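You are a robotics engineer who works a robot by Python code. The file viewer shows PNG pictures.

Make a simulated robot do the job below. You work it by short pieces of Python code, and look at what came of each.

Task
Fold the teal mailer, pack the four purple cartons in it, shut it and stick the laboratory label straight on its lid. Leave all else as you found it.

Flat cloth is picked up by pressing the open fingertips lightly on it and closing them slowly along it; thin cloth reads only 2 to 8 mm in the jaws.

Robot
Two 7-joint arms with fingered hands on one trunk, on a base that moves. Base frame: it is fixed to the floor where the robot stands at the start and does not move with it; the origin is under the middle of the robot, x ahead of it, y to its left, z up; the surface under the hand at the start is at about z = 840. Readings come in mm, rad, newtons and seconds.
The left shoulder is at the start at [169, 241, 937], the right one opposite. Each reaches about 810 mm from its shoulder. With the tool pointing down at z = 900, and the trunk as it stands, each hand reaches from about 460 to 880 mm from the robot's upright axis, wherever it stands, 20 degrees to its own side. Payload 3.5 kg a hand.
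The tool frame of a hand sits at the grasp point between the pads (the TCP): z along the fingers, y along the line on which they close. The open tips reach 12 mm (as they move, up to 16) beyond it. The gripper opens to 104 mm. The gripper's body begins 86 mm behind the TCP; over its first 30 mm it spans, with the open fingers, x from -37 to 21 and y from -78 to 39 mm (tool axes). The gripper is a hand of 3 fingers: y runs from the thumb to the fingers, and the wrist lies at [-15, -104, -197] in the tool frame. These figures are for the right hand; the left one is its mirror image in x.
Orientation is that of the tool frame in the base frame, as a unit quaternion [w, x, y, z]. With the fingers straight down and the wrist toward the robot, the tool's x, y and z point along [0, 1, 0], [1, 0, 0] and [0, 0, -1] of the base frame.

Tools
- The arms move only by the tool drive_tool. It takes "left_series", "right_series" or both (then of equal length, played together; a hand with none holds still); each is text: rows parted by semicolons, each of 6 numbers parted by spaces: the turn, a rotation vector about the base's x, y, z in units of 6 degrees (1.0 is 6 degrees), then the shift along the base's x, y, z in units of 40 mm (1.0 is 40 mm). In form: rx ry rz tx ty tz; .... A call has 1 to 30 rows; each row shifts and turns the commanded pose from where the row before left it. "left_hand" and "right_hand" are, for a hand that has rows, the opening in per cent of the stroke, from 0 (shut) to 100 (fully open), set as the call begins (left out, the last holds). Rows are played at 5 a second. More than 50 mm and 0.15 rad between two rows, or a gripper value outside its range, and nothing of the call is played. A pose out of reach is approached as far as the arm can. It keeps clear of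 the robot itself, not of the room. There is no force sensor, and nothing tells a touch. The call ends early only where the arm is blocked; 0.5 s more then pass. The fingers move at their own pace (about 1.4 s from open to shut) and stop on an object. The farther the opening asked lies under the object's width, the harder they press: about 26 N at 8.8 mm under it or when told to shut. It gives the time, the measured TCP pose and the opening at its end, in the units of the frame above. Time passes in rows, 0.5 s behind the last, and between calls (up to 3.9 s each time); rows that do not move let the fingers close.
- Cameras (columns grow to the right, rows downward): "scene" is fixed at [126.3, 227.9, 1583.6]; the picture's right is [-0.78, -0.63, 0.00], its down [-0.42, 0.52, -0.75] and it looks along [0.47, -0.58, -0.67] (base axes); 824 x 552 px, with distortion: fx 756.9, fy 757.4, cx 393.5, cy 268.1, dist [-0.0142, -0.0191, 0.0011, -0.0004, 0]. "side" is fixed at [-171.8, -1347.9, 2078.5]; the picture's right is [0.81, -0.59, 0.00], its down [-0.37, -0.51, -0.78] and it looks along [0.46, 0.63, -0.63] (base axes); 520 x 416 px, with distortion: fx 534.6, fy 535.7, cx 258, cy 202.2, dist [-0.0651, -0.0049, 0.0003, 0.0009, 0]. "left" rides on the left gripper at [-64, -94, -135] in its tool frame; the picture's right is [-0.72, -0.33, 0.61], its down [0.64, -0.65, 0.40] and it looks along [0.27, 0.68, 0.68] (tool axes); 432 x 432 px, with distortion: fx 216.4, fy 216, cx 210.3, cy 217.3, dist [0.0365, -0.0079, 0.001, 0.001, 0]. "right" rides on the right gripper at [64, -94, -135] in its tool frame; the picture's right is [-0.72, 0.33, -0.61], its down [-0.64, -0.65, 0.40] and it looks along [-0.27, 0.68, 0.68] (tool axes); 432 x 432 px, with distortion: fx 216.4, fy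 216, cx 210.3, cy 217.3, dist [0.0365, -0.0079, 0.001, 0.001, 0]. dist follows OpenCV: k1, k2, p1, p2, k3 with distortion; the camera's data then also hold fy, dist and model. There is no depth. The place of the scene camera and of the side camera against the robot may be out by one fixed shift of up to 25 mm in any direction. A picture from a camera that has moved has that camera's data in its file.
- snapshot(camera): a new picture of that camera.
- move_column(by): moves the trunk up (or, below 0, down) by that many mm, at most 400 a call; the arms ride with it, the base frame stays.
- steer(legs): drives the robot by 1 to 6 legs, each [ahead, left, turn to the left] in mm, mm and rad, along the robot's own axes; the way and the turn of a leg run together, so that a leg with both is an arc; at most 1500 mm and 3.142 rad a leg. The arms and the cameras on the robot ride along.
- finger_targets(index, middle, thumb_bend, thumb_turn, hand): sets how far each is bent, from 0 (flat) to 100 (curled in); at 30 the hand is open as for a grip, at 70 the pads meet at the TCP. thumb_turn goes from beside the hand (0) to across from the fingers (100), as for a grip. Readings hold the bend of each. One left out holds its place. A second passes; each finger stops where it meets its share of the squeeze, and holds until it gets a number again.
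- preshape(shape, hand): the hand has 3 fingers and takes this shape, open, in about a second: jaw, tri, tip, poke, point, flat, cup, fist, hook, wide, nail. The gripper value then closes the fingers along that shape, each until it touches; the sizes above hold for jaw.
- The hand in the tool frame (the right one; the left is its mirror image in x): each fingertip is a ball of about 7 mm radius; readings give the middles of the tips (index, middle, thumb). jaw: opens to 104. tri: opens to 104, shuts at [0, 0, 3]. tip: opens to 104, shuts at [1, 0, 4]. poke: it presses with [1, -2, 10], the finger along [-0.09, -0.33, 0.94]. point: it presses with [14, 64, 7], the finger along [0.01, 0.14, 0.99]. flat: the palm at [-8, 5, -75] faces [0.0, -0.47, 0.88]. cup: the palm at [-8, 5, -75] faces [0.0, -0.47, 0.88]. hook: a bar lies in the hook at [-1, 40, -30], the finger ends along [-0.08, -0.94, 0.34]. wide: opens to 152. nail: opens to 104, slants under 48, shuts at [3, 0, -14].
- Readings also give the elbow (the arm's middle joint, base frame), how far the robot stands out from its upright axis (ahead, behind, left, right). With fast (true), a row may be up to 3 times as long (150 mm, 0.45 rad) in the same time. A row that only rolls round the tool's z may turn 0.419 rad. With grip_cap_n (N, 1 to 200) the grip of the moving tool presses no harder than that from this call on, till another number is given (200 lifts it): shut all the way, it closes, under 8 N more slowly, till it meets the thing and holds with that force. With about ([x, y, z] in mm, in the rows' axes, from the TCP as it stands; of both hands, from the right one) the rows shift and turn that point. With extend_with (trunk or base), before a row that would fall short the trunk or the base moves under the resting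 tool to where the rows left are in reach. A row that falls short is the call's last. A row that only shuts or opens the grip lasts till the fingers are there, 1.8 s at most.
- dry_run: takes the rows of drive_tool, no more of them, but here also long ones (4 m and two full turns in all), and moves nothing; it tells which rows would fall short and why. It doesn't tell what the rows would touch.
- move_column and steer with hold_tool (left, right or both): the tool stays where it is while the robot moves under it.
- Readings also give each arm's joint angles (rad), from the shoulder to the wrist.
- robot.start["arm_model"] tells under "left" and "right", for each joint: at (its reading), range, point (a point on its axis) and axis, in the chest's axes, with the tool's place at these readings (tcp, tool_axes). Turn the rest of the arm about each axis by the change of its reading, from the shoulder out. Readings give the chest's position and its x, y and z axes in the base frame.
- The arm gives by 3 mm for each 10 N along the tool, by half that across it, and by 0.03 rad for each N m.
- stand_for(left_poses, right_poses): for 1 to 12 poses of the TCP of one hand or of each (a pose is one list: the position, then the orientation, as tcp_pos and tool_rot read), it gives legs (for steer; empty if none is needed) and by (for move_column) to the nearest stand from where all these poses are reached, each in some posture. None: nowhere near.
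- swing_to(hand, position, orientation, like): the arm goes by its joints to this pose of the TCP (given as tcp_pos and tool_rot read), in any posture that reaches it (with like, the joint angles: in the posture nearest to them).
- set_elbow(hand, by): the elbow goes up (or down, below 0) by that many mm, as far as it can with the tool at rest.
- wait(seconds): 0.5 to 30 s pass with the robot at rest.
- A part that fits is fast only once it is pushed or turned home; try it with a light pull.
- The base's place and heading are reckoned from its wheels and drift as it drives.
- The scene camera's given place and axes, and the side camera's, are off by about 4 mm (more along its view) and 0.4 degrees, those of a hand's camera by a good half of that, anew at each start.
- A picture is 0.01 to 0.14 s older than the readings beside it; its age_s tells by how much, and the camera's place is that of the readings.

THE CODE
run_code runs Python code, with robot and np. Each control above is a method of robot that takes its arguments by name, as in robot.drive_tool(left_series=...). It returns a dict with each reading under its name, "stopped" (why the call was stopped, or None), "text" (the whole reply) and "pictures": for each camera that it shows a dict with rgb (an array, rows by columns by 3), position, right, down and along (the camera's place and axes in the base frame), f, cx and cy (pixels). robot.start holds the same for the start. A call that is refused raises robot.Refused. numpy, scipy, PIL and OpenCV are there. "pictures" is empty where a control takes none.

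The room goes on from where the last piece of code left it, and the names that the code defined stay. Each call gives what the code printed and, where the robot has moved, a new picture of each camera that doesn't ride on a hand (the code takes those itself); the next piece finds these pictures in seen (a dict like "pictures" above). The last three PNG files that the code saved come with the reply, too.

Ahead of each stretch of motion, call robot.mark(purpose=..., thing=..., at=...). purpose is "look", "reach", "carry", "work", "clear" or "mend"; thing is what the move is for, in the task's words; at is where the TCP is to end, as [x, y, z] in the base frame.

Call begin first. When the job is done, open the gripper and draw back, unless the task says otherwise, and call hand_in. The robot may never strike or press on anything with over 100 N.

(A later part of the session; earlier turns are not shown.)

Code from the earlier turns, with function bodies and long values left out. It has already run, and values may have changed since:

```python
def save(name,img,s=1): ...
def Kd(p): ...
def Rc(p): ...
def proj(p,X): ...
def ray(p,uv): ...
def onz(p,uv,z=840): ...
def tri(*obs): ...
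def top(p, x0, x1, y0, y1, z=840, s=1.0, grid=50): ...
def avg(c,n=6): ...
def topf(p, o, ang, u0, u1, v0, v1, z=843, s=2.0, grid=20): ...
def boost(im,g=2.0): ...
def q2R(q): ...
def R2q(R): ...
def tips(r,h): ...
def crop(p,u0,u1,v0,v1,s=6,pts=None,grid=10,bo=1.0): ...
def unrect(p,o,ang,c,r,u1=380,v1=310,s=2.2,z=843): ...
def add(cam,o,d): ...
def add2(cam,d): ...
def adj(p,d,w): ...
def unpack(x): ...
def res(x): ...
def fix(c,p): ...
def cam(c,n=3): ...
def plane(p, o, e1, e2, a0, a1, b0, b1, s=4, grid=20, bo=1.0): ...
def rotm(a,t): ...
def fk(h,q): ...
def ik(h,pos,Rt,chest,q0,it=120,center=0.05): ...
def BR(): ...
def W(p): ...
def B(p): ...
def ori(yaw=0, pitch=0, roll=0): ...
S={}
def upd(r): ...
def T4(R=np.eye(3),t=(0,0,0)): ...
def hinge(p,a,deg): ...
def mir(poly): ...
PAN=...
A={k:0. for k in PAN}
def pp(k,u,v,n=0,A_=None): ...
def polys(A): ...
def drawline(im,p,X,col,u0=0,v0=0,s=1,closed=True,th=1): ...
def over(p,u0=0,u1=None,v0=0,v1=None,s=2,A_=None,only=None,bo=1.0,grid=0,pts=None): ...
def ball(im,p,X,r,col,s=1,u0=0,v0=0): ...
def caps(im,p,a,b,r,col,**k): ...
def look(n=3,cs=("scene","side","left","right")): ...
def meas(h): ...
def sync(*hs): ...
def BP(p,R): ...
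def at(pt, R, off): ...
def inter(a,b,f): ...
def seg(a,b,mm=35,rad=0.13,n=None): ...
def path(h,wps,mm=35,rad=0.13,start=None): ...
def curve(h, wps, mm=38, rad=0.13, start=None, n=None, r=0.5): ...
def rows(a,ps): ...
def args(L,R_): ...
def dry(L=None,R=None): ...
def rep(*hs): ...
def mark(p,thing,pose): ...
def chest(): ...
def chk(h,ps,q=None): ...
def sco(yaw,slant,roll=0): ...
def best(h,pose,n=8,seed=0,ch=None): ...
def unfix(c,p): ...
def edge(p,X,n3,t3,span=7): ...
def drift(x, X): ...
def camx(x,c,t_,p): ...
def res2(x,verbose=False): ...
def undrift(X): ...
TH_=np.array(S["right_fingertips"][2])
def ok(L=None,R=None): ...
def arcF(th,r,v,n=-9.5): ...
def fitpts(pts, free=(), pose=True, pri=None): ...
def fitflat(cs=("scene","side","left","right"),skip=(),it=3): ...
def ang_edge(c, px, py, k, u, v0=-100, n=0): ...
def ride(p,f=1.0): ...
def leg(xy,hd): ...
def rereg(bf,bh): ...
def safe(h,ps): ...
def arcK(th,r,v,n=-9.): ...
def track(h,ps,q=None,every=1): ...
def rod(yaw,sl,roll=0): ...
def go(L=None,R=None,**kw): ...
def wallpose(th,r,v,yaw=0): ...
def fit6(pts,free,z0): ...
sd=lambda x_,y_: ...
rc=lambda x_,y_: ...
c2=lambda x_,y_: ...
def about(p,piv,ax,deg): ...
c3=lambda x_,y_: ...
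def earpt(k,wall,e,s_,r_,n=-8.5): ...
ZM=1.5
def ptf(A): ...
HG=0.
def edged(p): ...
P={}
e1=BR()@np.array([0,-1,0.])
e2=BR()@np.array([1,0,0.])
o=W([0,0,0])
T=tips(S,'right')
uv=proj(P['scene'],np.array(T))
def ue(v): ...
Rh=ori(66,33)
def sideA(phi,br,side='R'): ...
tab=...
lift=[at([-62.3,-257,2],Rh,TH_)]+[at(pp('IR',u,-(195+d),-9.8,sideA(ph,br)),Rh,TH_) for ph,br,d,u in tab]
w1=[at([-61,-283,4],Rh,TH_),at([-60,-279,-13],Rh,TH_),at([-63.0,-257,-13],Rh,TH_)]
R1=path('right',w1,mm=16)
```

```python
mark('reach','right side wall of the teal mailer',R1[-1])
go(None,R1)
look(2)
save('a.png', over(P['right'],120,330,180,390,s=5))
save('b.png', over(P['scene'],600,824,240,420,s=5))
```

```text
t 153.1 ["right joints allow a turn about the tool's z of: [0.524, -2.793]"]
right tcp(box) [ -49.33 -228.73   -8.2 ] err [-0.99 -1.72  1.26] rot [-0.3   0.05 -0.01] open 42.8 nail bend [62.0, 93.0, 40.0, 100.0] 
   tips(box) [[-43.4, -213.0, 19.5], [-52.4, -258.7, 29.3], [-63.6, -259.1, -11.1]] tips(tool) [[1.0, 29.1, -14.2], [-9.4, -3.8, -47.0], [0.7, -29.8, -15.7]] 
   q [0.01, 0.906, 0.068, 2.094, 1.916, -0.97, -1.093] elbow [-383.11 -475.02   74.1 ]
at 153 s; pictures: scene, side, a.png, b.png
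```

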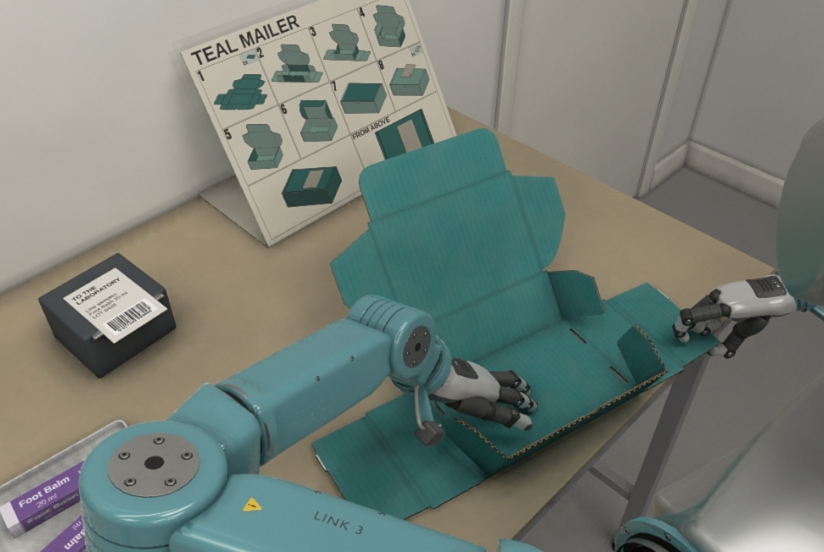

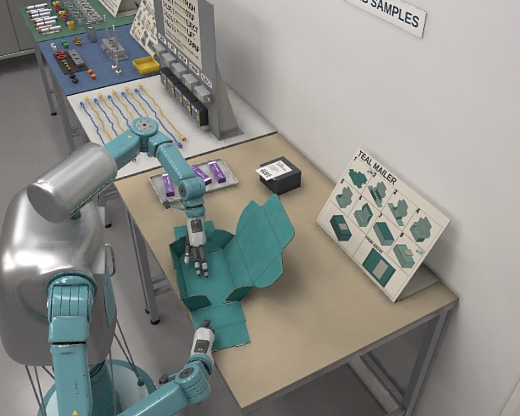

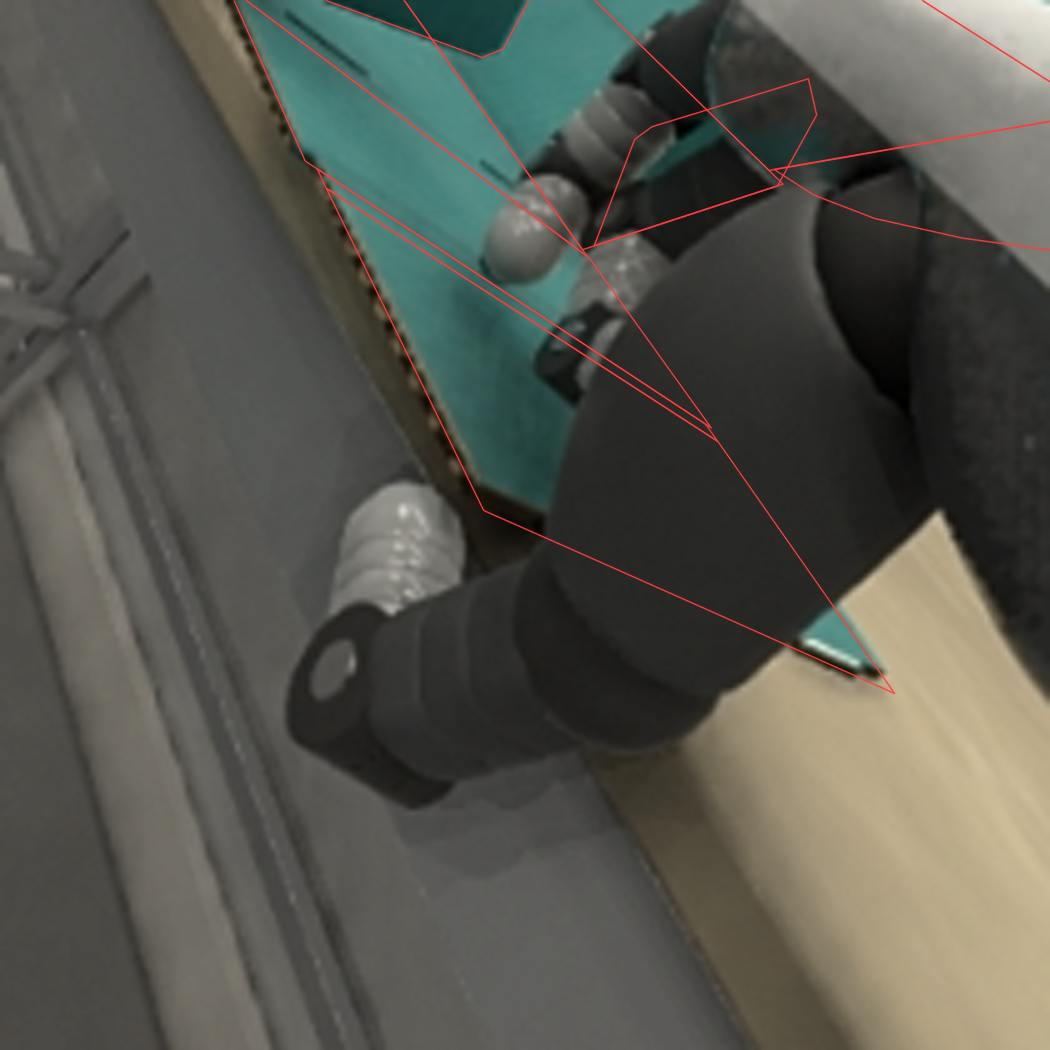

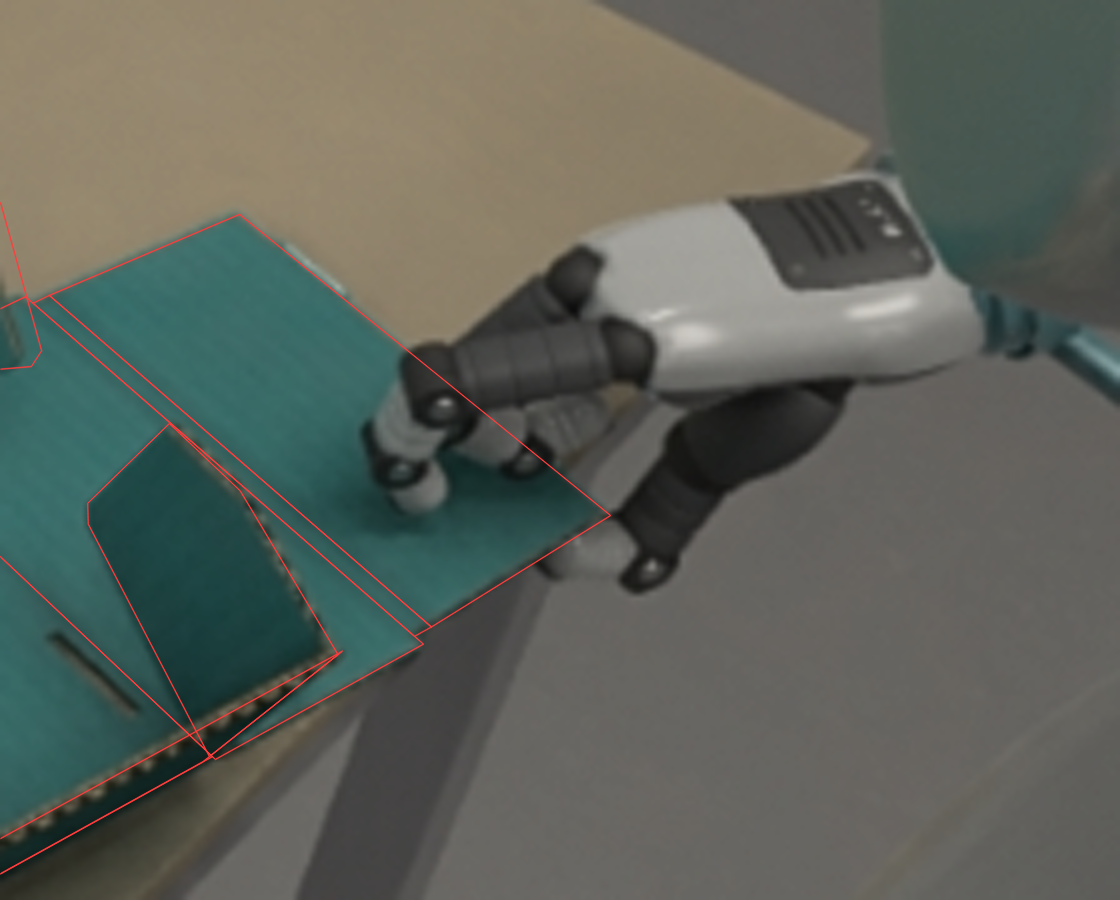

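```python
tab=[(8,1,57.5,-59),(15,2,55,-55),(22,6,53,-51),(30,10,50,-47),(38,12,46,-45),(45,14,43,-45)]
lift=[at([-62.5,-254,-8],Rh,TH_),at([-61.5,-253.5,2],Rh,TH_)]+[at(pp('IR',u,-(195+d),-9.8,sideA(ph,br)),Rh,TH_) for ph,br,d,u in tab]
mark('work','right side wall of the teal mailer',lift[-1])
go(None,lift)
look(2)
A.update(OR=45,BR=7,IR=7)
save('a.png', over(P['right'],s=2.5))
save('b.png', over(P['scene'],480,824,160,460,s=4))
save('c.png', over(P['side'],130,330,180,380,s=5))
```

```text
t 155.3 ["right joints allow a turn about the tool's z of: [0.524, -3.142]"]
right tcp(box) [ -29.22 -175.06   92.1 ] err [ 1.12 -2.74 -0.03] rot [-0.3   0.05 -0.01] open 43.4 nail bend [62.0, 93.0, 41.0, 100.0] 
   tips(box) [[-23.3, -159.3, 119.8], [-32.3, -205.0, 129.6], [-43.6, -204.4, 88.7]] tips(tool) [[1.0, 29.1, -14.2], [-9.4, -3.8, -47.0], [1.2, -29.3, -14.8]] 
   q [0.405, 1.021, -0.127, 2.276, 1.792, -0.892, -0.597] elbow [-318.91 -497.75  106.9 ]
at 155 s; pictures: scene, side, a.png, b.png, c.png
```

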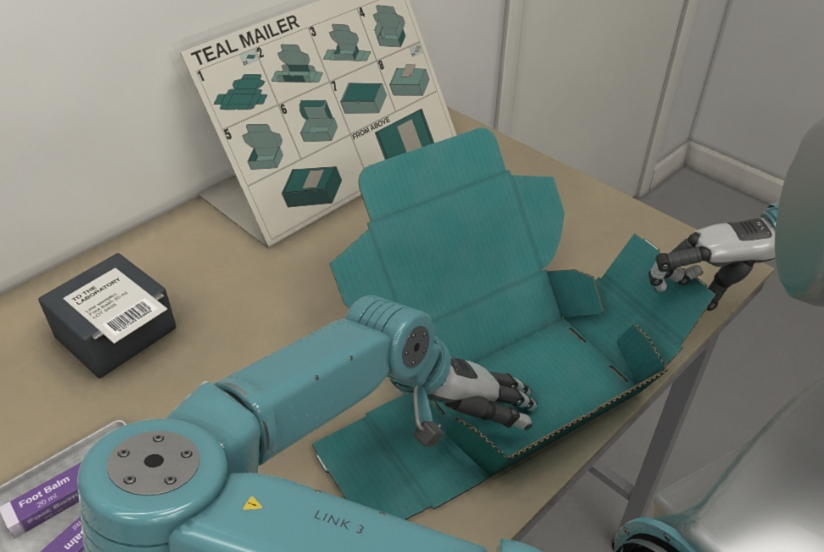

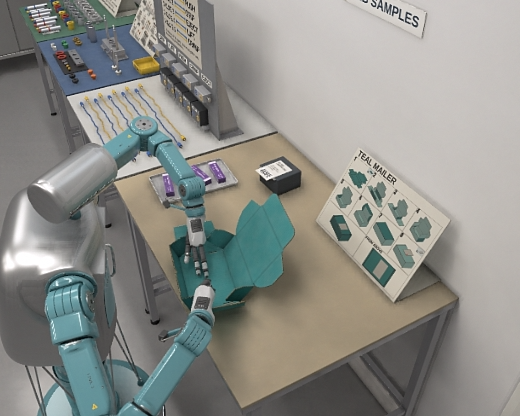

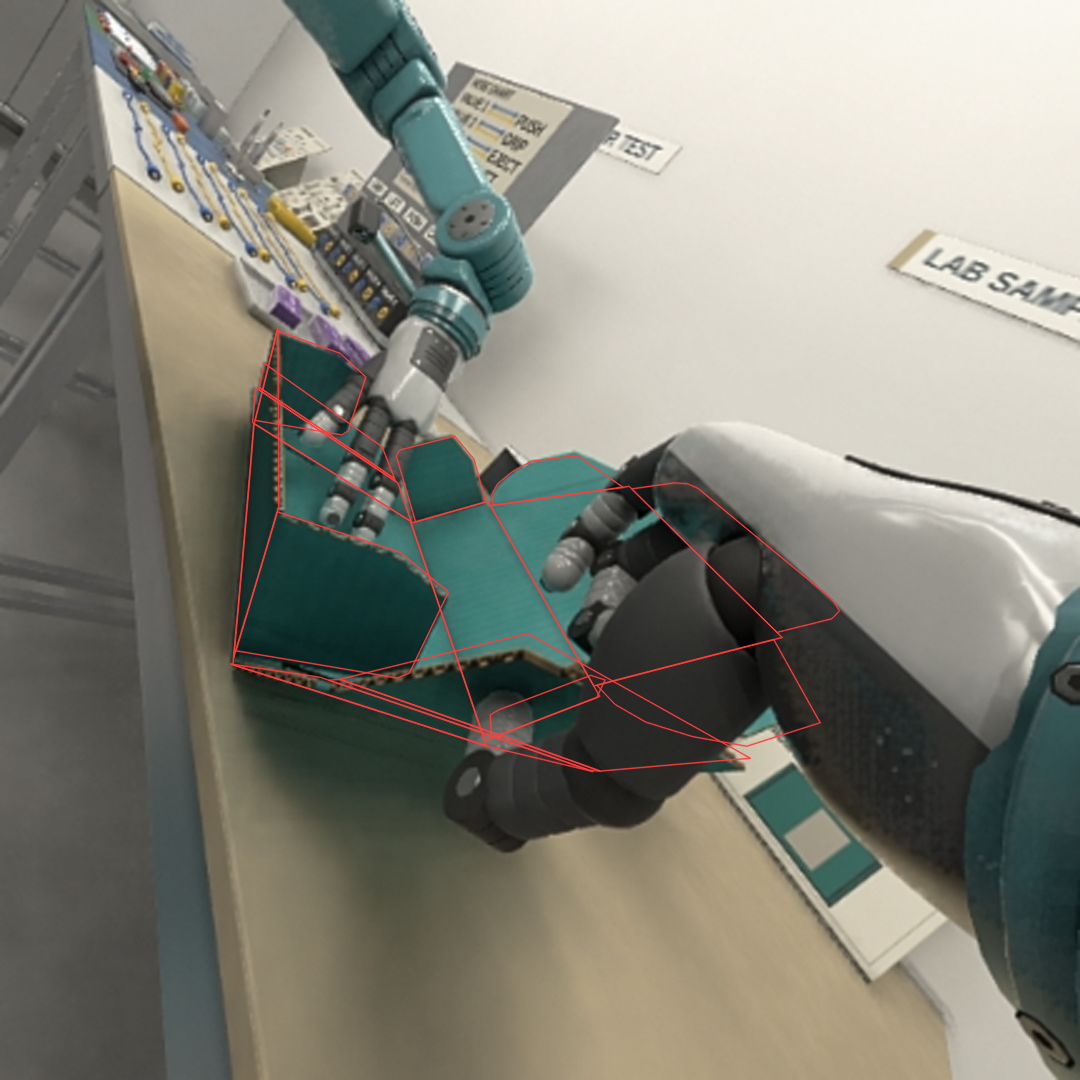

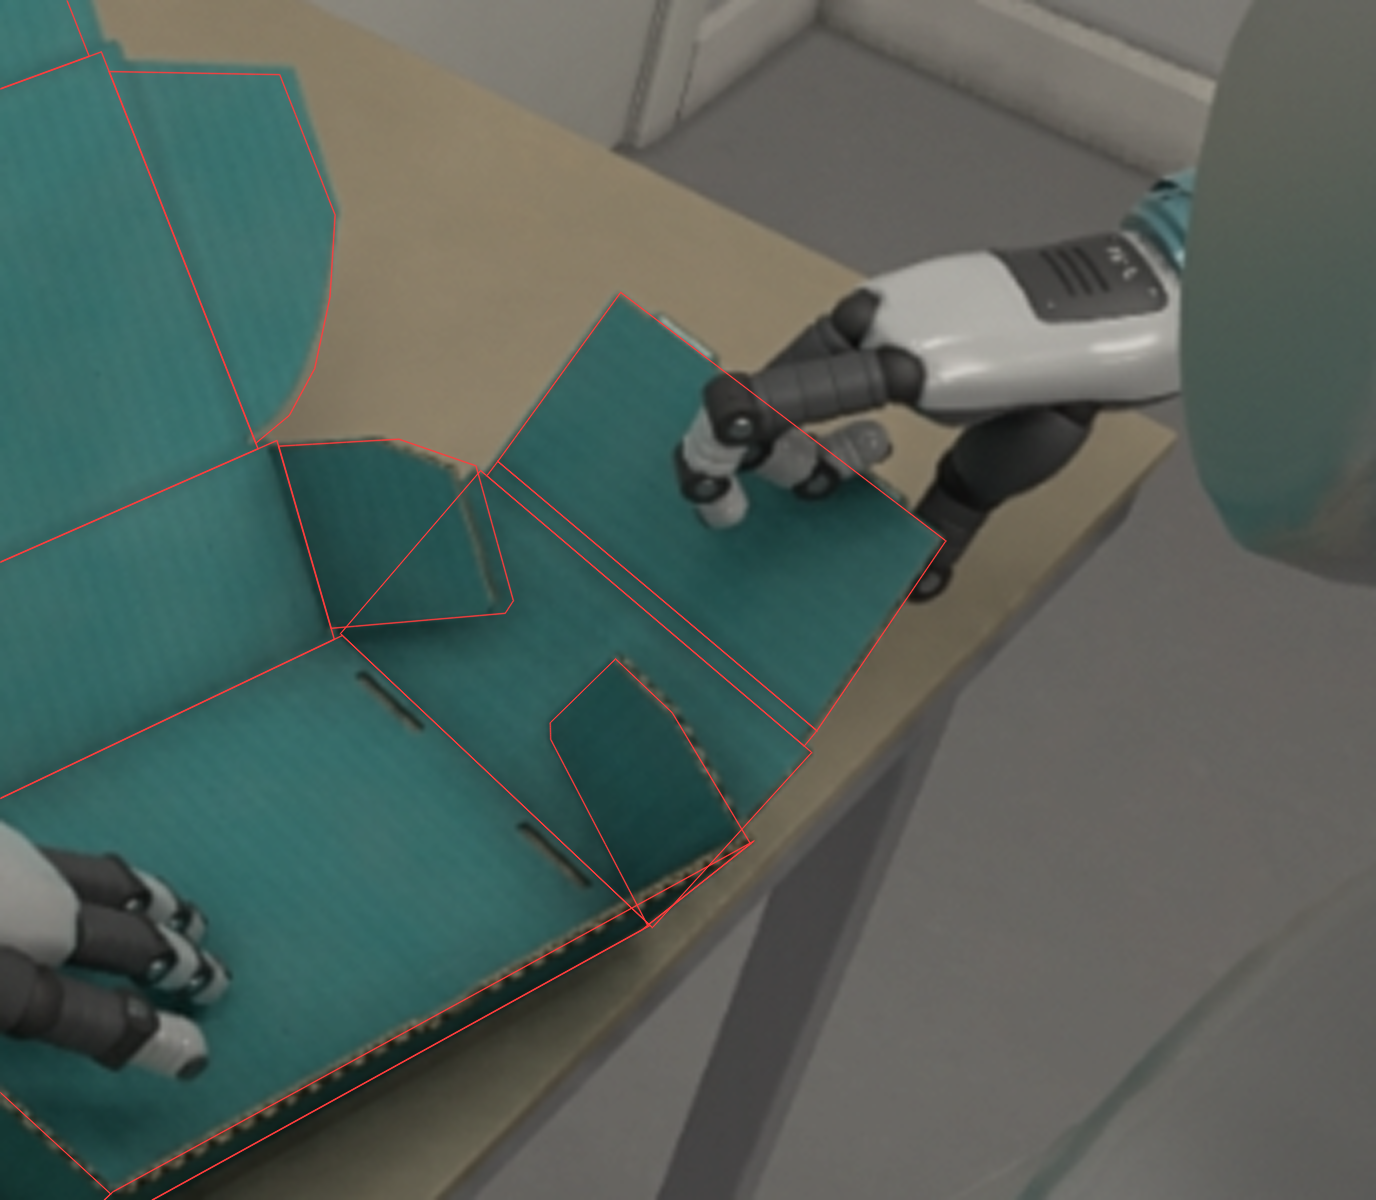

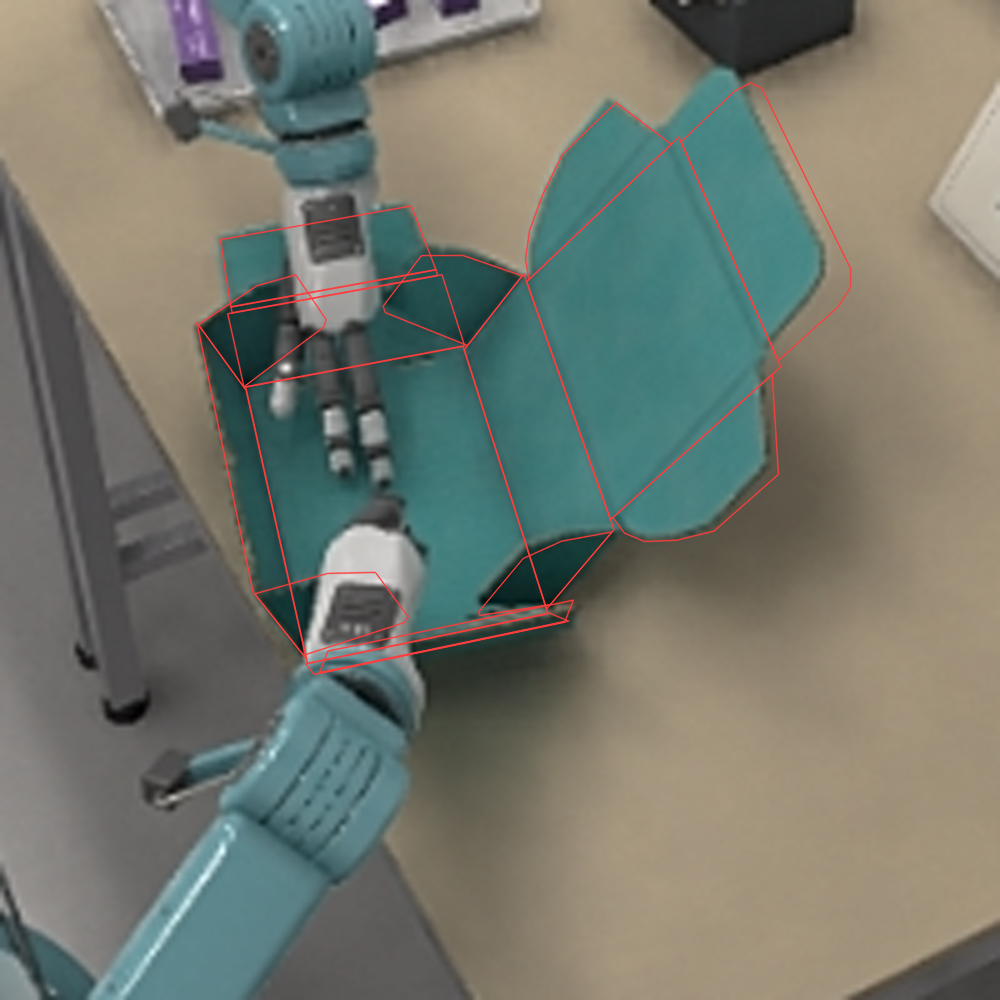

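```python
tab=[(53,16,40,-44),(60,17,37,-43),(68,19,35,-42),(75,20,34,-41),(83,22,34,-40),(90,23,34,-40),(97,27,34,-40)]
lift=[at(pp('IR',u,-(195+d),-9.8,sideA(ph,br))+[0,2,0],Rh,TH_) for ph,br,d,u in tab]
mark('work','right side wall of the teal mailer',lift[-1])
go(None,lift)
look(2)
A.update(OR=97,BR=13.5,IR=13.5)
save('a.png', over(P['right'],s=2.5))
save('b.png', over(P['scene'],480,824,160,460,s=4))
save('c.png', over(P['side'],130,330,180,380,s=5))
```

```text
t 157.3 ["right joints allow a turn about the tool's z of: [0.349, -3.491]"]
right tcp(box) [-26.66 -68.89 115.2 ] err [-1.32 -5.07 -0.09] rot [-1.06 -0.02  0.35] open 46.2 nail bend [62.0, 92.0, 38.0, 100.0] 
   tips(box) [[-20.9, -52.7, 142.7], [-29.1, -96.6, 154.1], [-40.7, -100.5, 109.8]] tips(tool) [[1.0, 29.1, -14.2], [-9.2, -1.7, -46.9], [0.2, -32.2, -13.8]] 
   q [0.796, 0.757, -0.515, 2.37, 1.302, -0.974, -0.094] elbow [-231.53 -442.84   83.5 ]
at 158 s; pictures: scene, side, a.png, b.png, c.png
```

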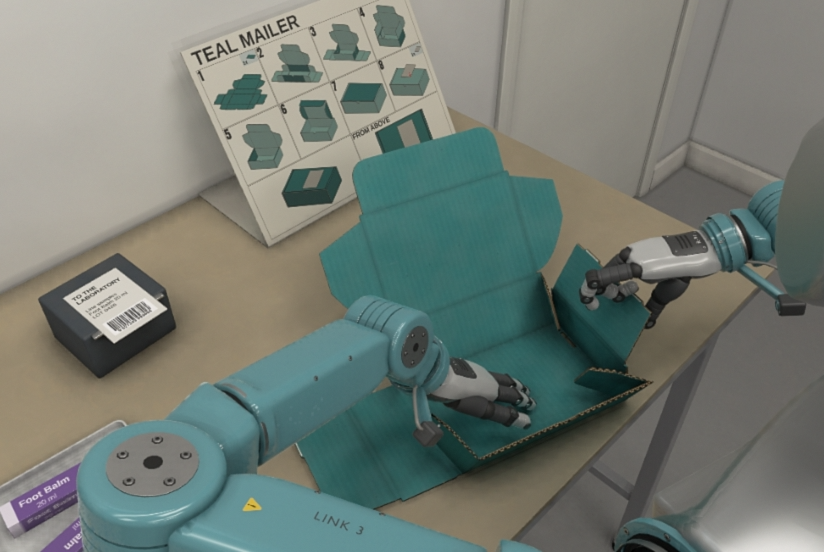

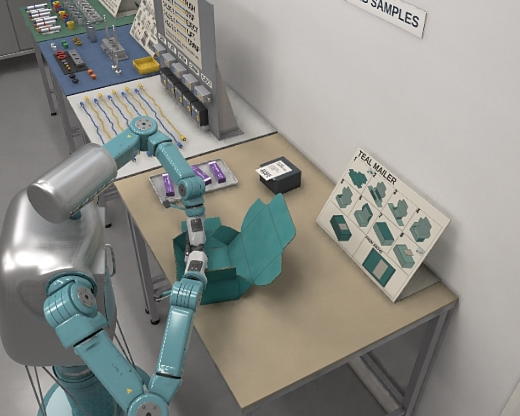

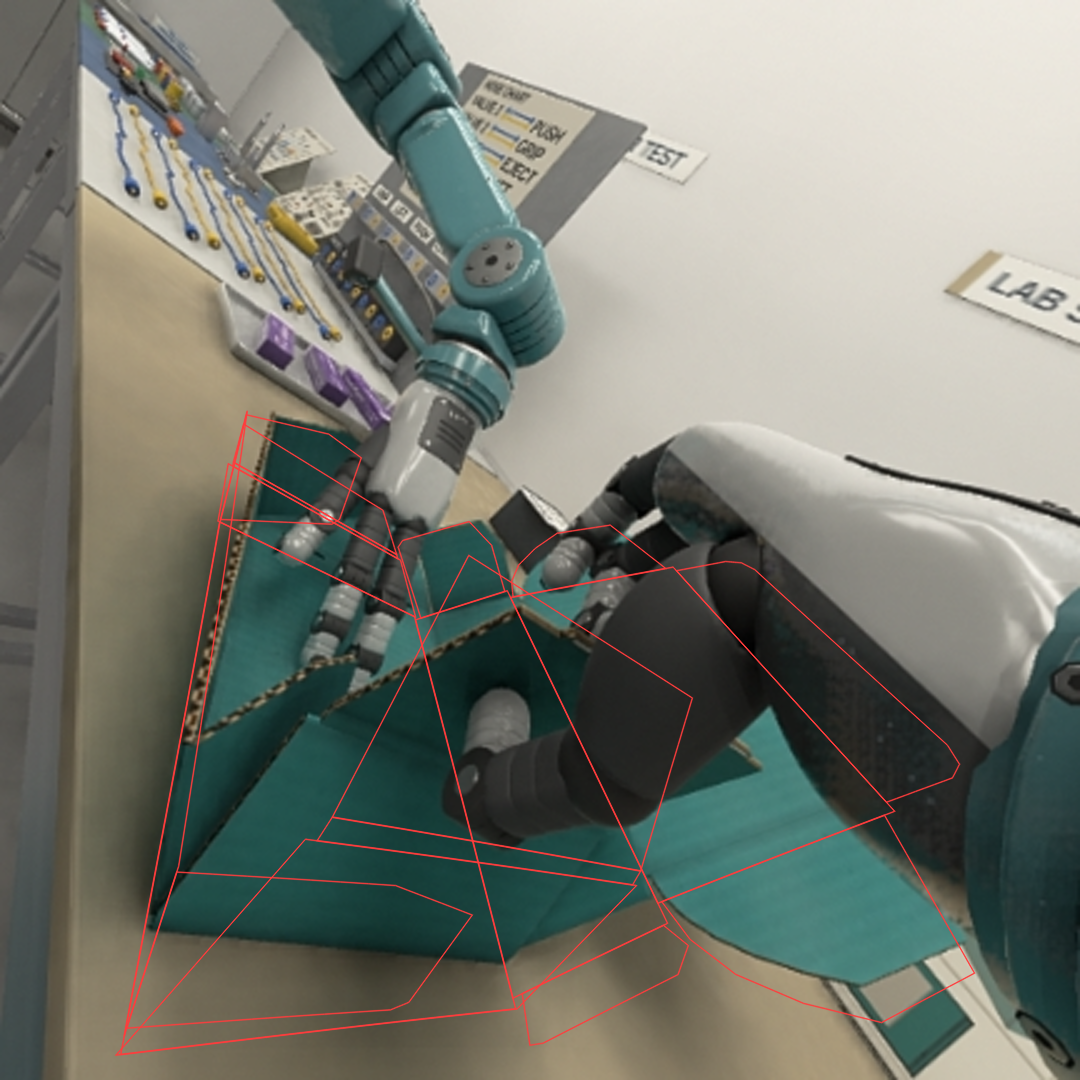

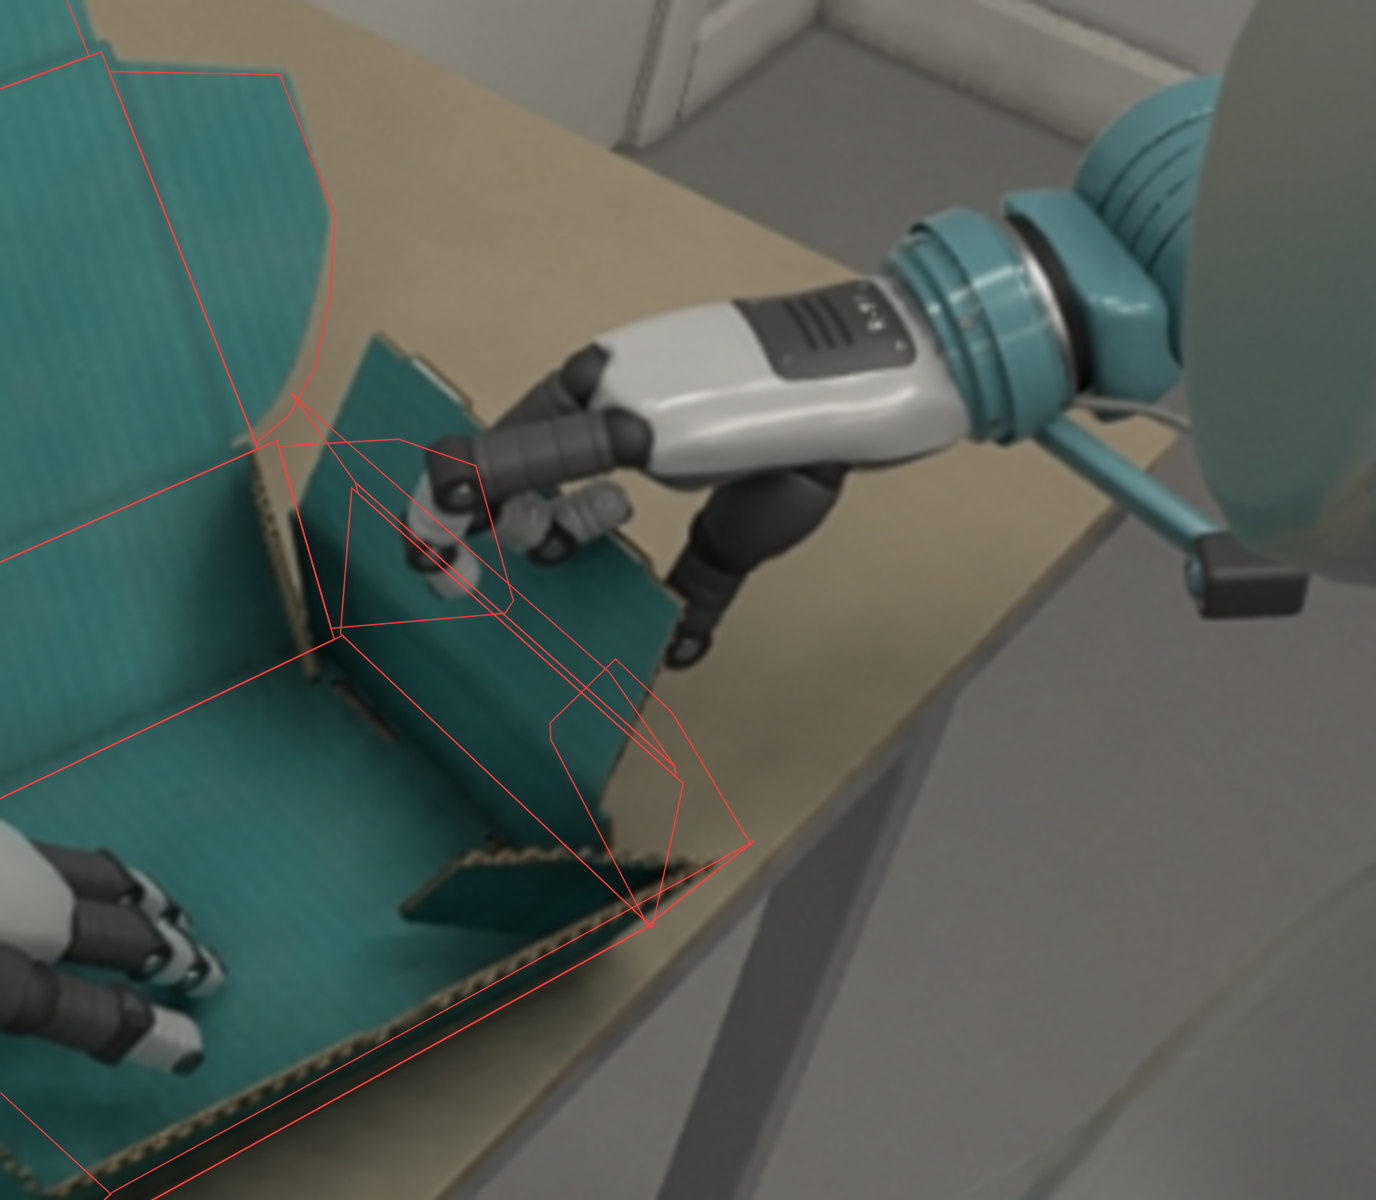

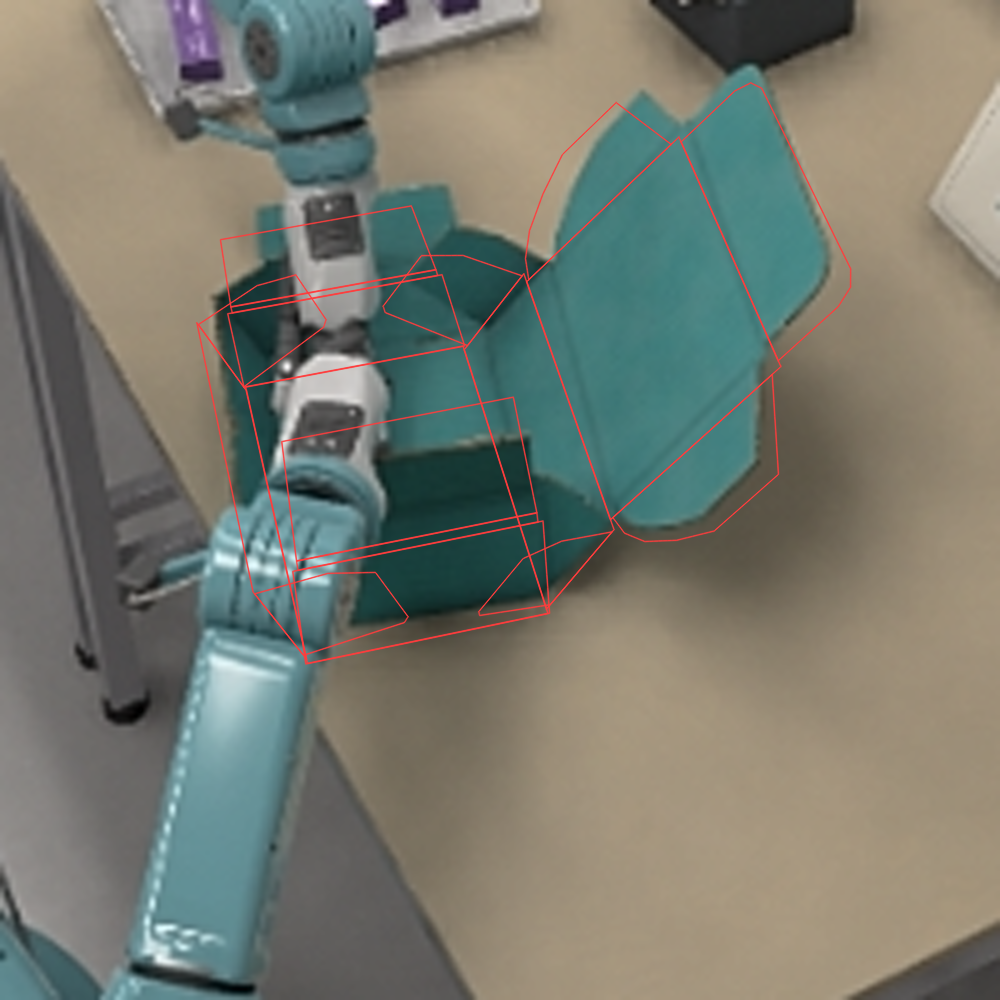

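```python
rep()
save('a.png', crop(P['scene'],280,680,220,540,4,grid=20))
save('b.png', crop(P['right'],40,340,150,410,4,grid=20))
save('c.png', crop(P['scene'],520,700,220,410,7,grid=10,bo=1.6))
```

```text
left tcp(box) [-12.39 120.61   1.5 ] err [1.41 2.18 2.36] rot [-1.4  -0.45  0.52] open 0.1 flat bend [0.0, 1.0, 32.0, 0.0] 
   tips(box) [[-22.7, 22.7, 15.0], [1.0, 15.4, 7.4], [-53.6, 58.0, 41.3]] tips(tool) [[-11.1, 95.6, -24.7], [12.5, 104.0, -17.9], [-41.5, 57.2, -47.0]] 
   q [1.953, 0.89, -1.93, 2.087, 1.756, -0.815, -0.436] elbow [-113.79  448.81  281.5 ]
right tcp(box) [-26.66 -68.89 115.2 ] err [-1.32 -5.07 -0.09] rot [-1.06 -0.02  0.35] open 46.2 nail bend [62.0, 92.0, 38.0, 100.0] 
   tips(box) [[-20.9, -52.7, 142.7], [-29.1, -96.6, 154.1], [-40.7, -100.5, 109.8]] tips(tool) [[1.0, 29.1, -14.2], [-9.2, -1.7, -46.9], [0.2, -32.2, -13.8]] 
   q [0.796, 0.757, -0.515, 2.37, 1.302, -0.974, -0.094] elbow [-231.53 -442.84   83.5 ]
at 158 s; pictures: a.png, b.png, c.png
```

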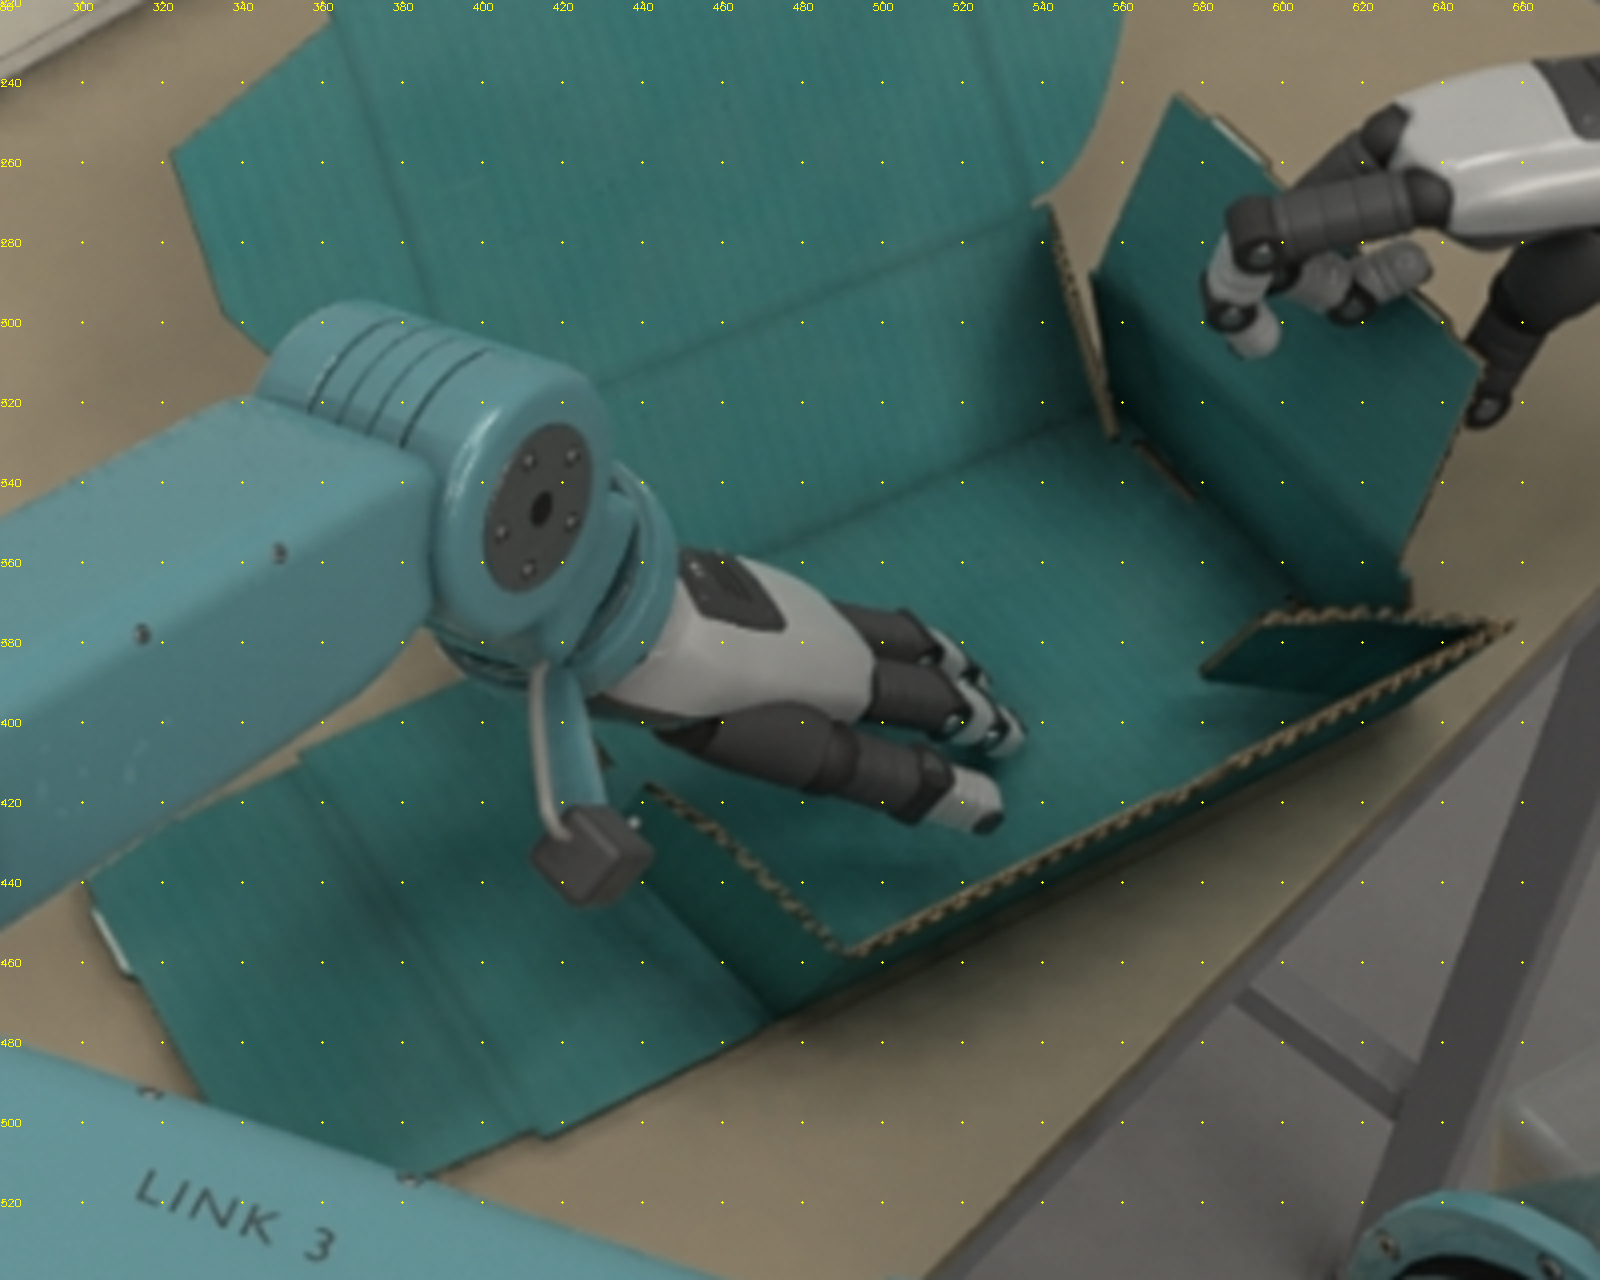

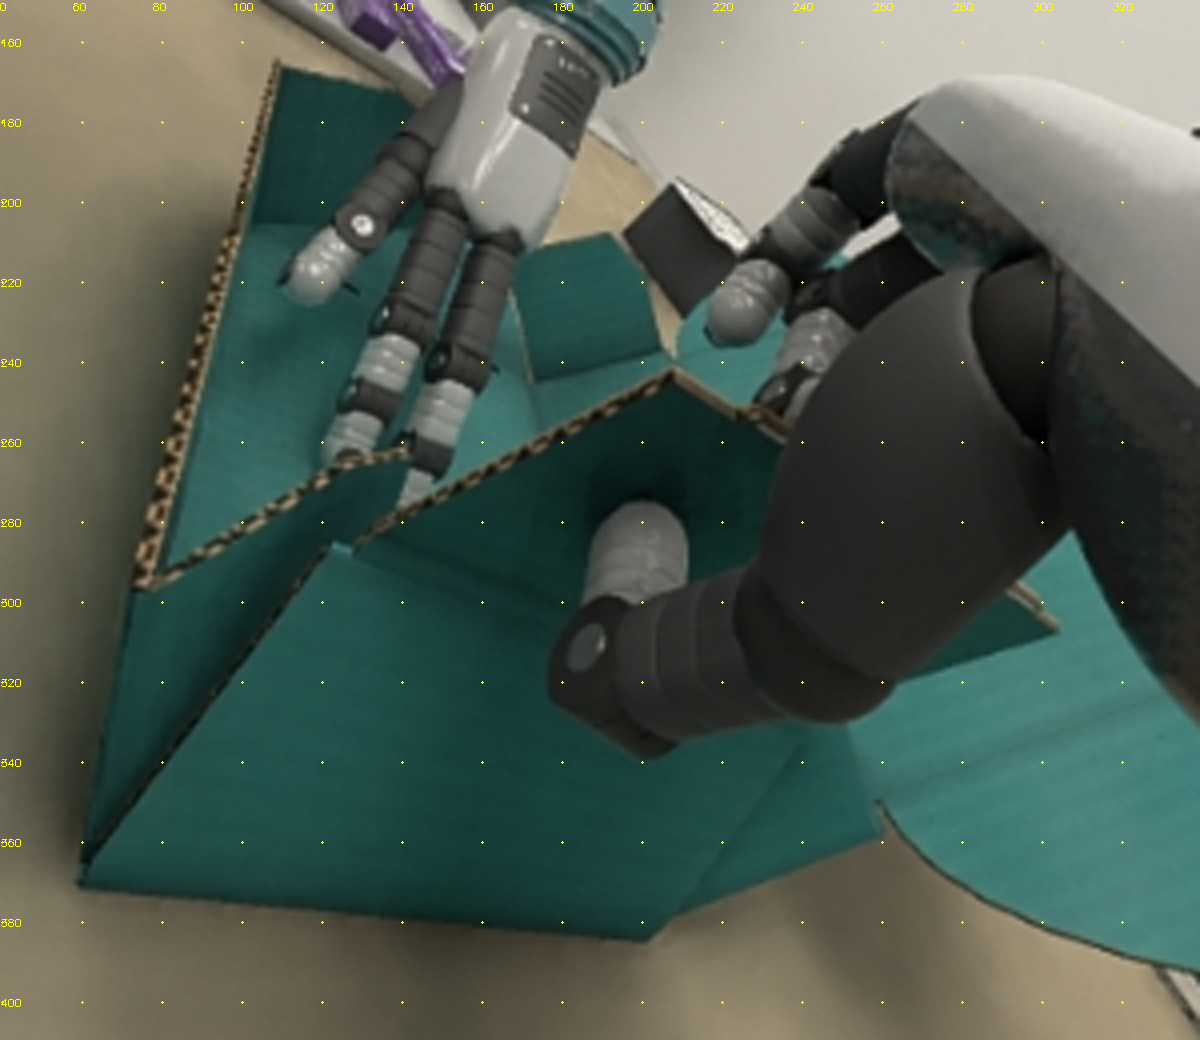

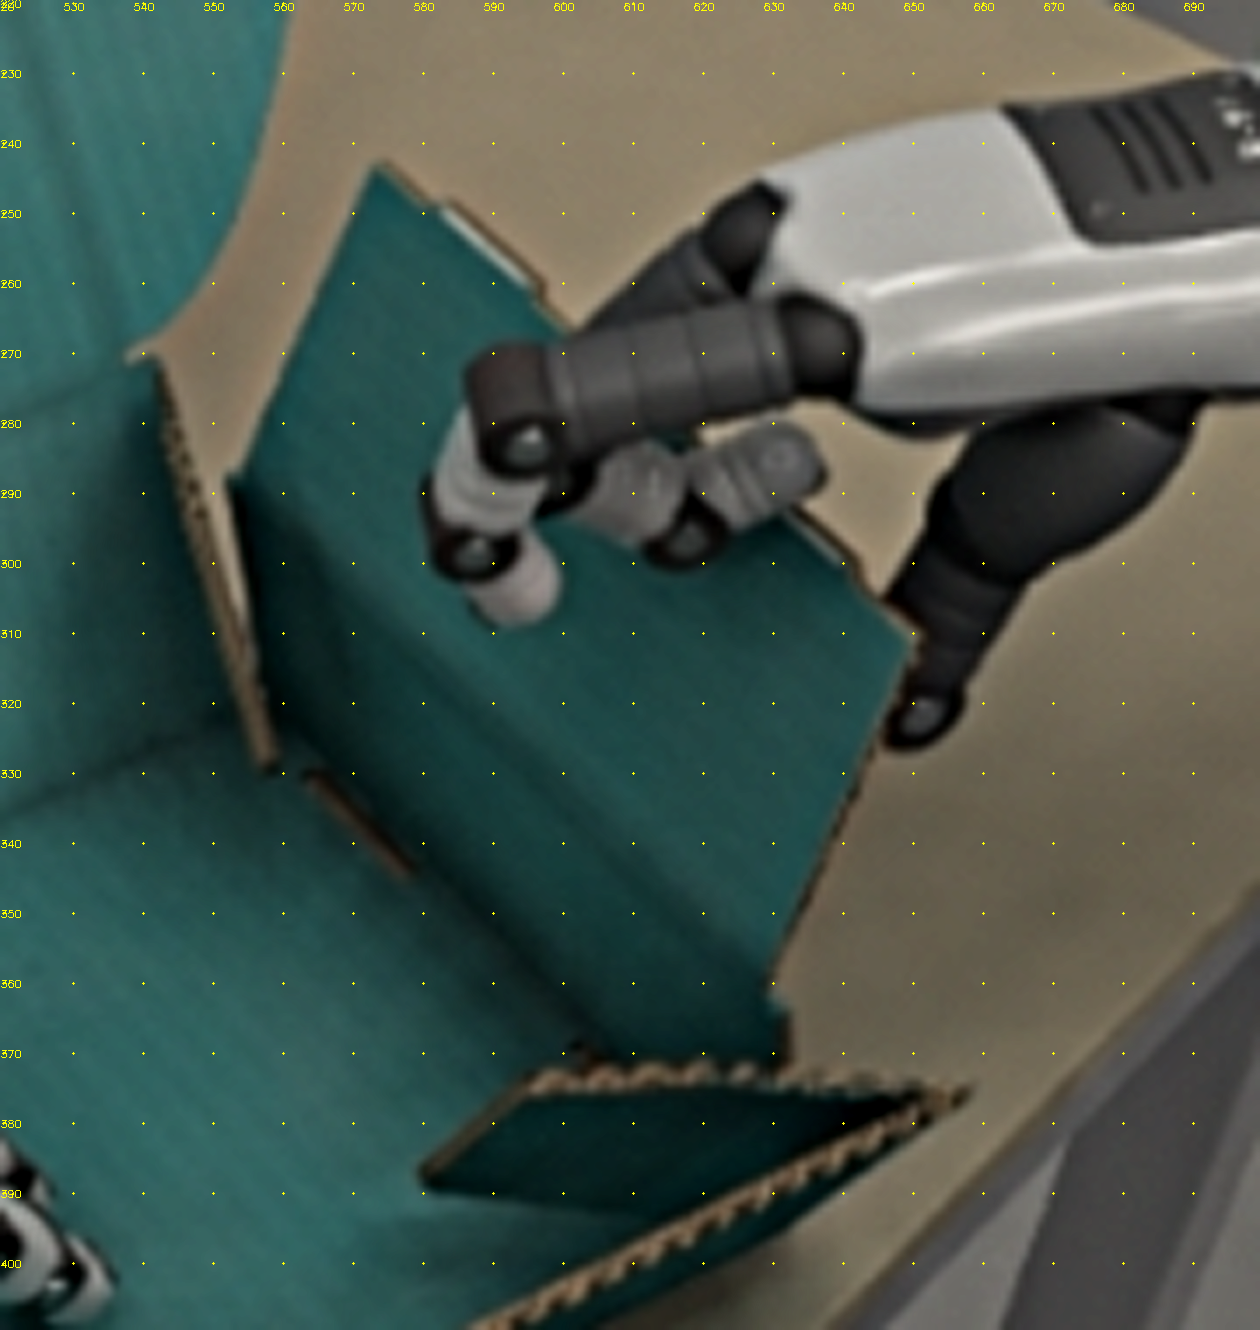

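```python
print({k:np.array(PAN[k][3]).round(1).tolist() for k in('OR','IR','IL','OL','F','K','FR','KR','lid','DL','DR','tuck')})
A.update(OR=105,BR=-15,IR=-15,FR=130,KR=105)
pts=[('scene','OL',-72,189,1.5,416,503.3),('scene','OL',72,189,1.5,354,407.5),('scene','IL',64.5,264,1.5,301.3,439.5),('scene','base',-72,117.5,1.5,474,473),
('scene','IR',64.5,-264,1.5,573,243),('scene','IR',-64.5,-264,1.5,650,311),('scene','OR',72,-189,1.5,552,288),('scene','OR',-72,-189,0,631.5,363.5),
('right','IR',-64.5,-264,0,208,242),('right','IR',64.5,-264,-1.5,304,307),('right','OR',-72,-189,-1.5,122.5,286),('right','OR',-72,-117.5,-1.5,60,371),('right','OR',72,-117.5,-1.5,201,384.5),
('scene','F',-143,-114,0,656,376),('scene','F',-143,114,0,491,457.5),('right','F',-143,-114,0,75,296),('right','F',-143,114,0,109,165),
('scene','K',143,-114,0,541.5,271),('right','K',143,-114,-1.5,259.5,358),
('scene','FR',-72-54,-114-68,0,580,387),('scene','FL',-72-66,114+44,0,0,0)][:-1]
fitpts(pts,free=('OR','BR','IR','F','K','FR'))
rep()
save('a.png', over(P['right'],s=2.5))
save('b.png', over(P['scene'],280,700,120,540,s=3))
```

```text
{'OR': [[-73.0, -117.5], [73.0, -117.5], [73.0, -189.0], [-73.0, -189.0]], 'IR': [[-70, -195], [70, -195], [67, -264], [-67, -264]], 'IL': [[-70, 195], [70, 195], [67, 264], [-67, 264]], 'OL': [[-73.0, 117.5], [73.0, 117.5], [73.0, 189.0], [-73.0, 189.0]], 'F': [[-72, -114], [-143, -114], [-143, 114], [-72, 114]], 'K': [[72, -114], [143, -114], [143, 114], [72, 114]], 'FR': [[-76, -114], [-76, -178], [-80, -182], [-126, -182], [-138, -158], [-141, -114]], 'KR': [[76, -114], [76, -178], [80, -182], [126, -182], [138, -158], [141, -114]], 'lid': [[143, -106], [284, -106], [284, 106], [143, 106]], 'DL': [[145, 106], [149, 122], [160, 138], [180, 154], [205, 168], [256, 168],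 [277, 106]], 'DR': [[145, -106], [149, -122], [160, -138], [180, -154], [205, -168], [256, -168], [277, -106]], 'tuck': [[284, -101], [332, -101], [344, -96], [349, -85], [349, 85], [344, 96], [332, 101], [284, 101]]}
box [ 369.58 -324.11] -23.57 {'OR': np.float64(105.4), 'BR': np.float64(-8.8), 'IR': np.float64(-23.6), 'F': np.float64(69.6), 'K': np.float64(52.3), 'FR': np.float64(158.2)} res [ -9.1   2.1  -5.1   2.   -8.4  -0.6 -10.1   4.9   3.    2.2  -0.1   1.4  -1.    2.5  -3.2   3.1   2.1   1.4  -1.1  -2.9  -1.6   5.6  -5.4   9.5
   0.2   1.8  -2.9   1.9  -7.7   2.    2.3   7.   -2.4  -2.9  -1.3   2.2   0.1  -1.3  11.2  -2.4]
left tcp(box) [-22.15 101.08   1.5 ] err [1.3  2.24 2.36] rot [-1.37 -0.52  0.52] open 0.1 flat bend [0.0, 1.0, 32.0, 0.0] 
   tips(box) [[-27.8, 2.8, 15.0], [-3.8, -3.4, 7.4], [-60.4, 36.6, 41.3]] tips(tool) [[-11.1, 95.6, -24.7], [12.5, 104.0, -17.9], [-41.5, 57.2, -47.0]] 
   q [1.953, 0.89, -1.93, 2.087, 1.756, -0.815, -0.436] elbow [-138.96  424.12  281.5 ]
right tcp(box) [-27.43 -88.88 115.2 ] err [-1.08 -5.13 -0.09] rot [-1.06 -0.07  0.35] open 46.2 nail bend [62.0, 92.0, 38.0, 100.0] 
   tips(box) [[-22.4, -72.4, 142.7], [-28.5, -116.6, 154.1], [-40.0, -121.1, 109.8]] tips(tool) [[1.0, 29.1, -14.2], [-9.2, -1.7, -46.9], [0.2, -32.2, -13.8]] 
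   q [0.796, 0.757, -0.515, 2.37, 1.302, -0.974, -0.094] elbow [-214.4 -472.1   83.5]
at 158 s; pictures: a.png, b.png
```

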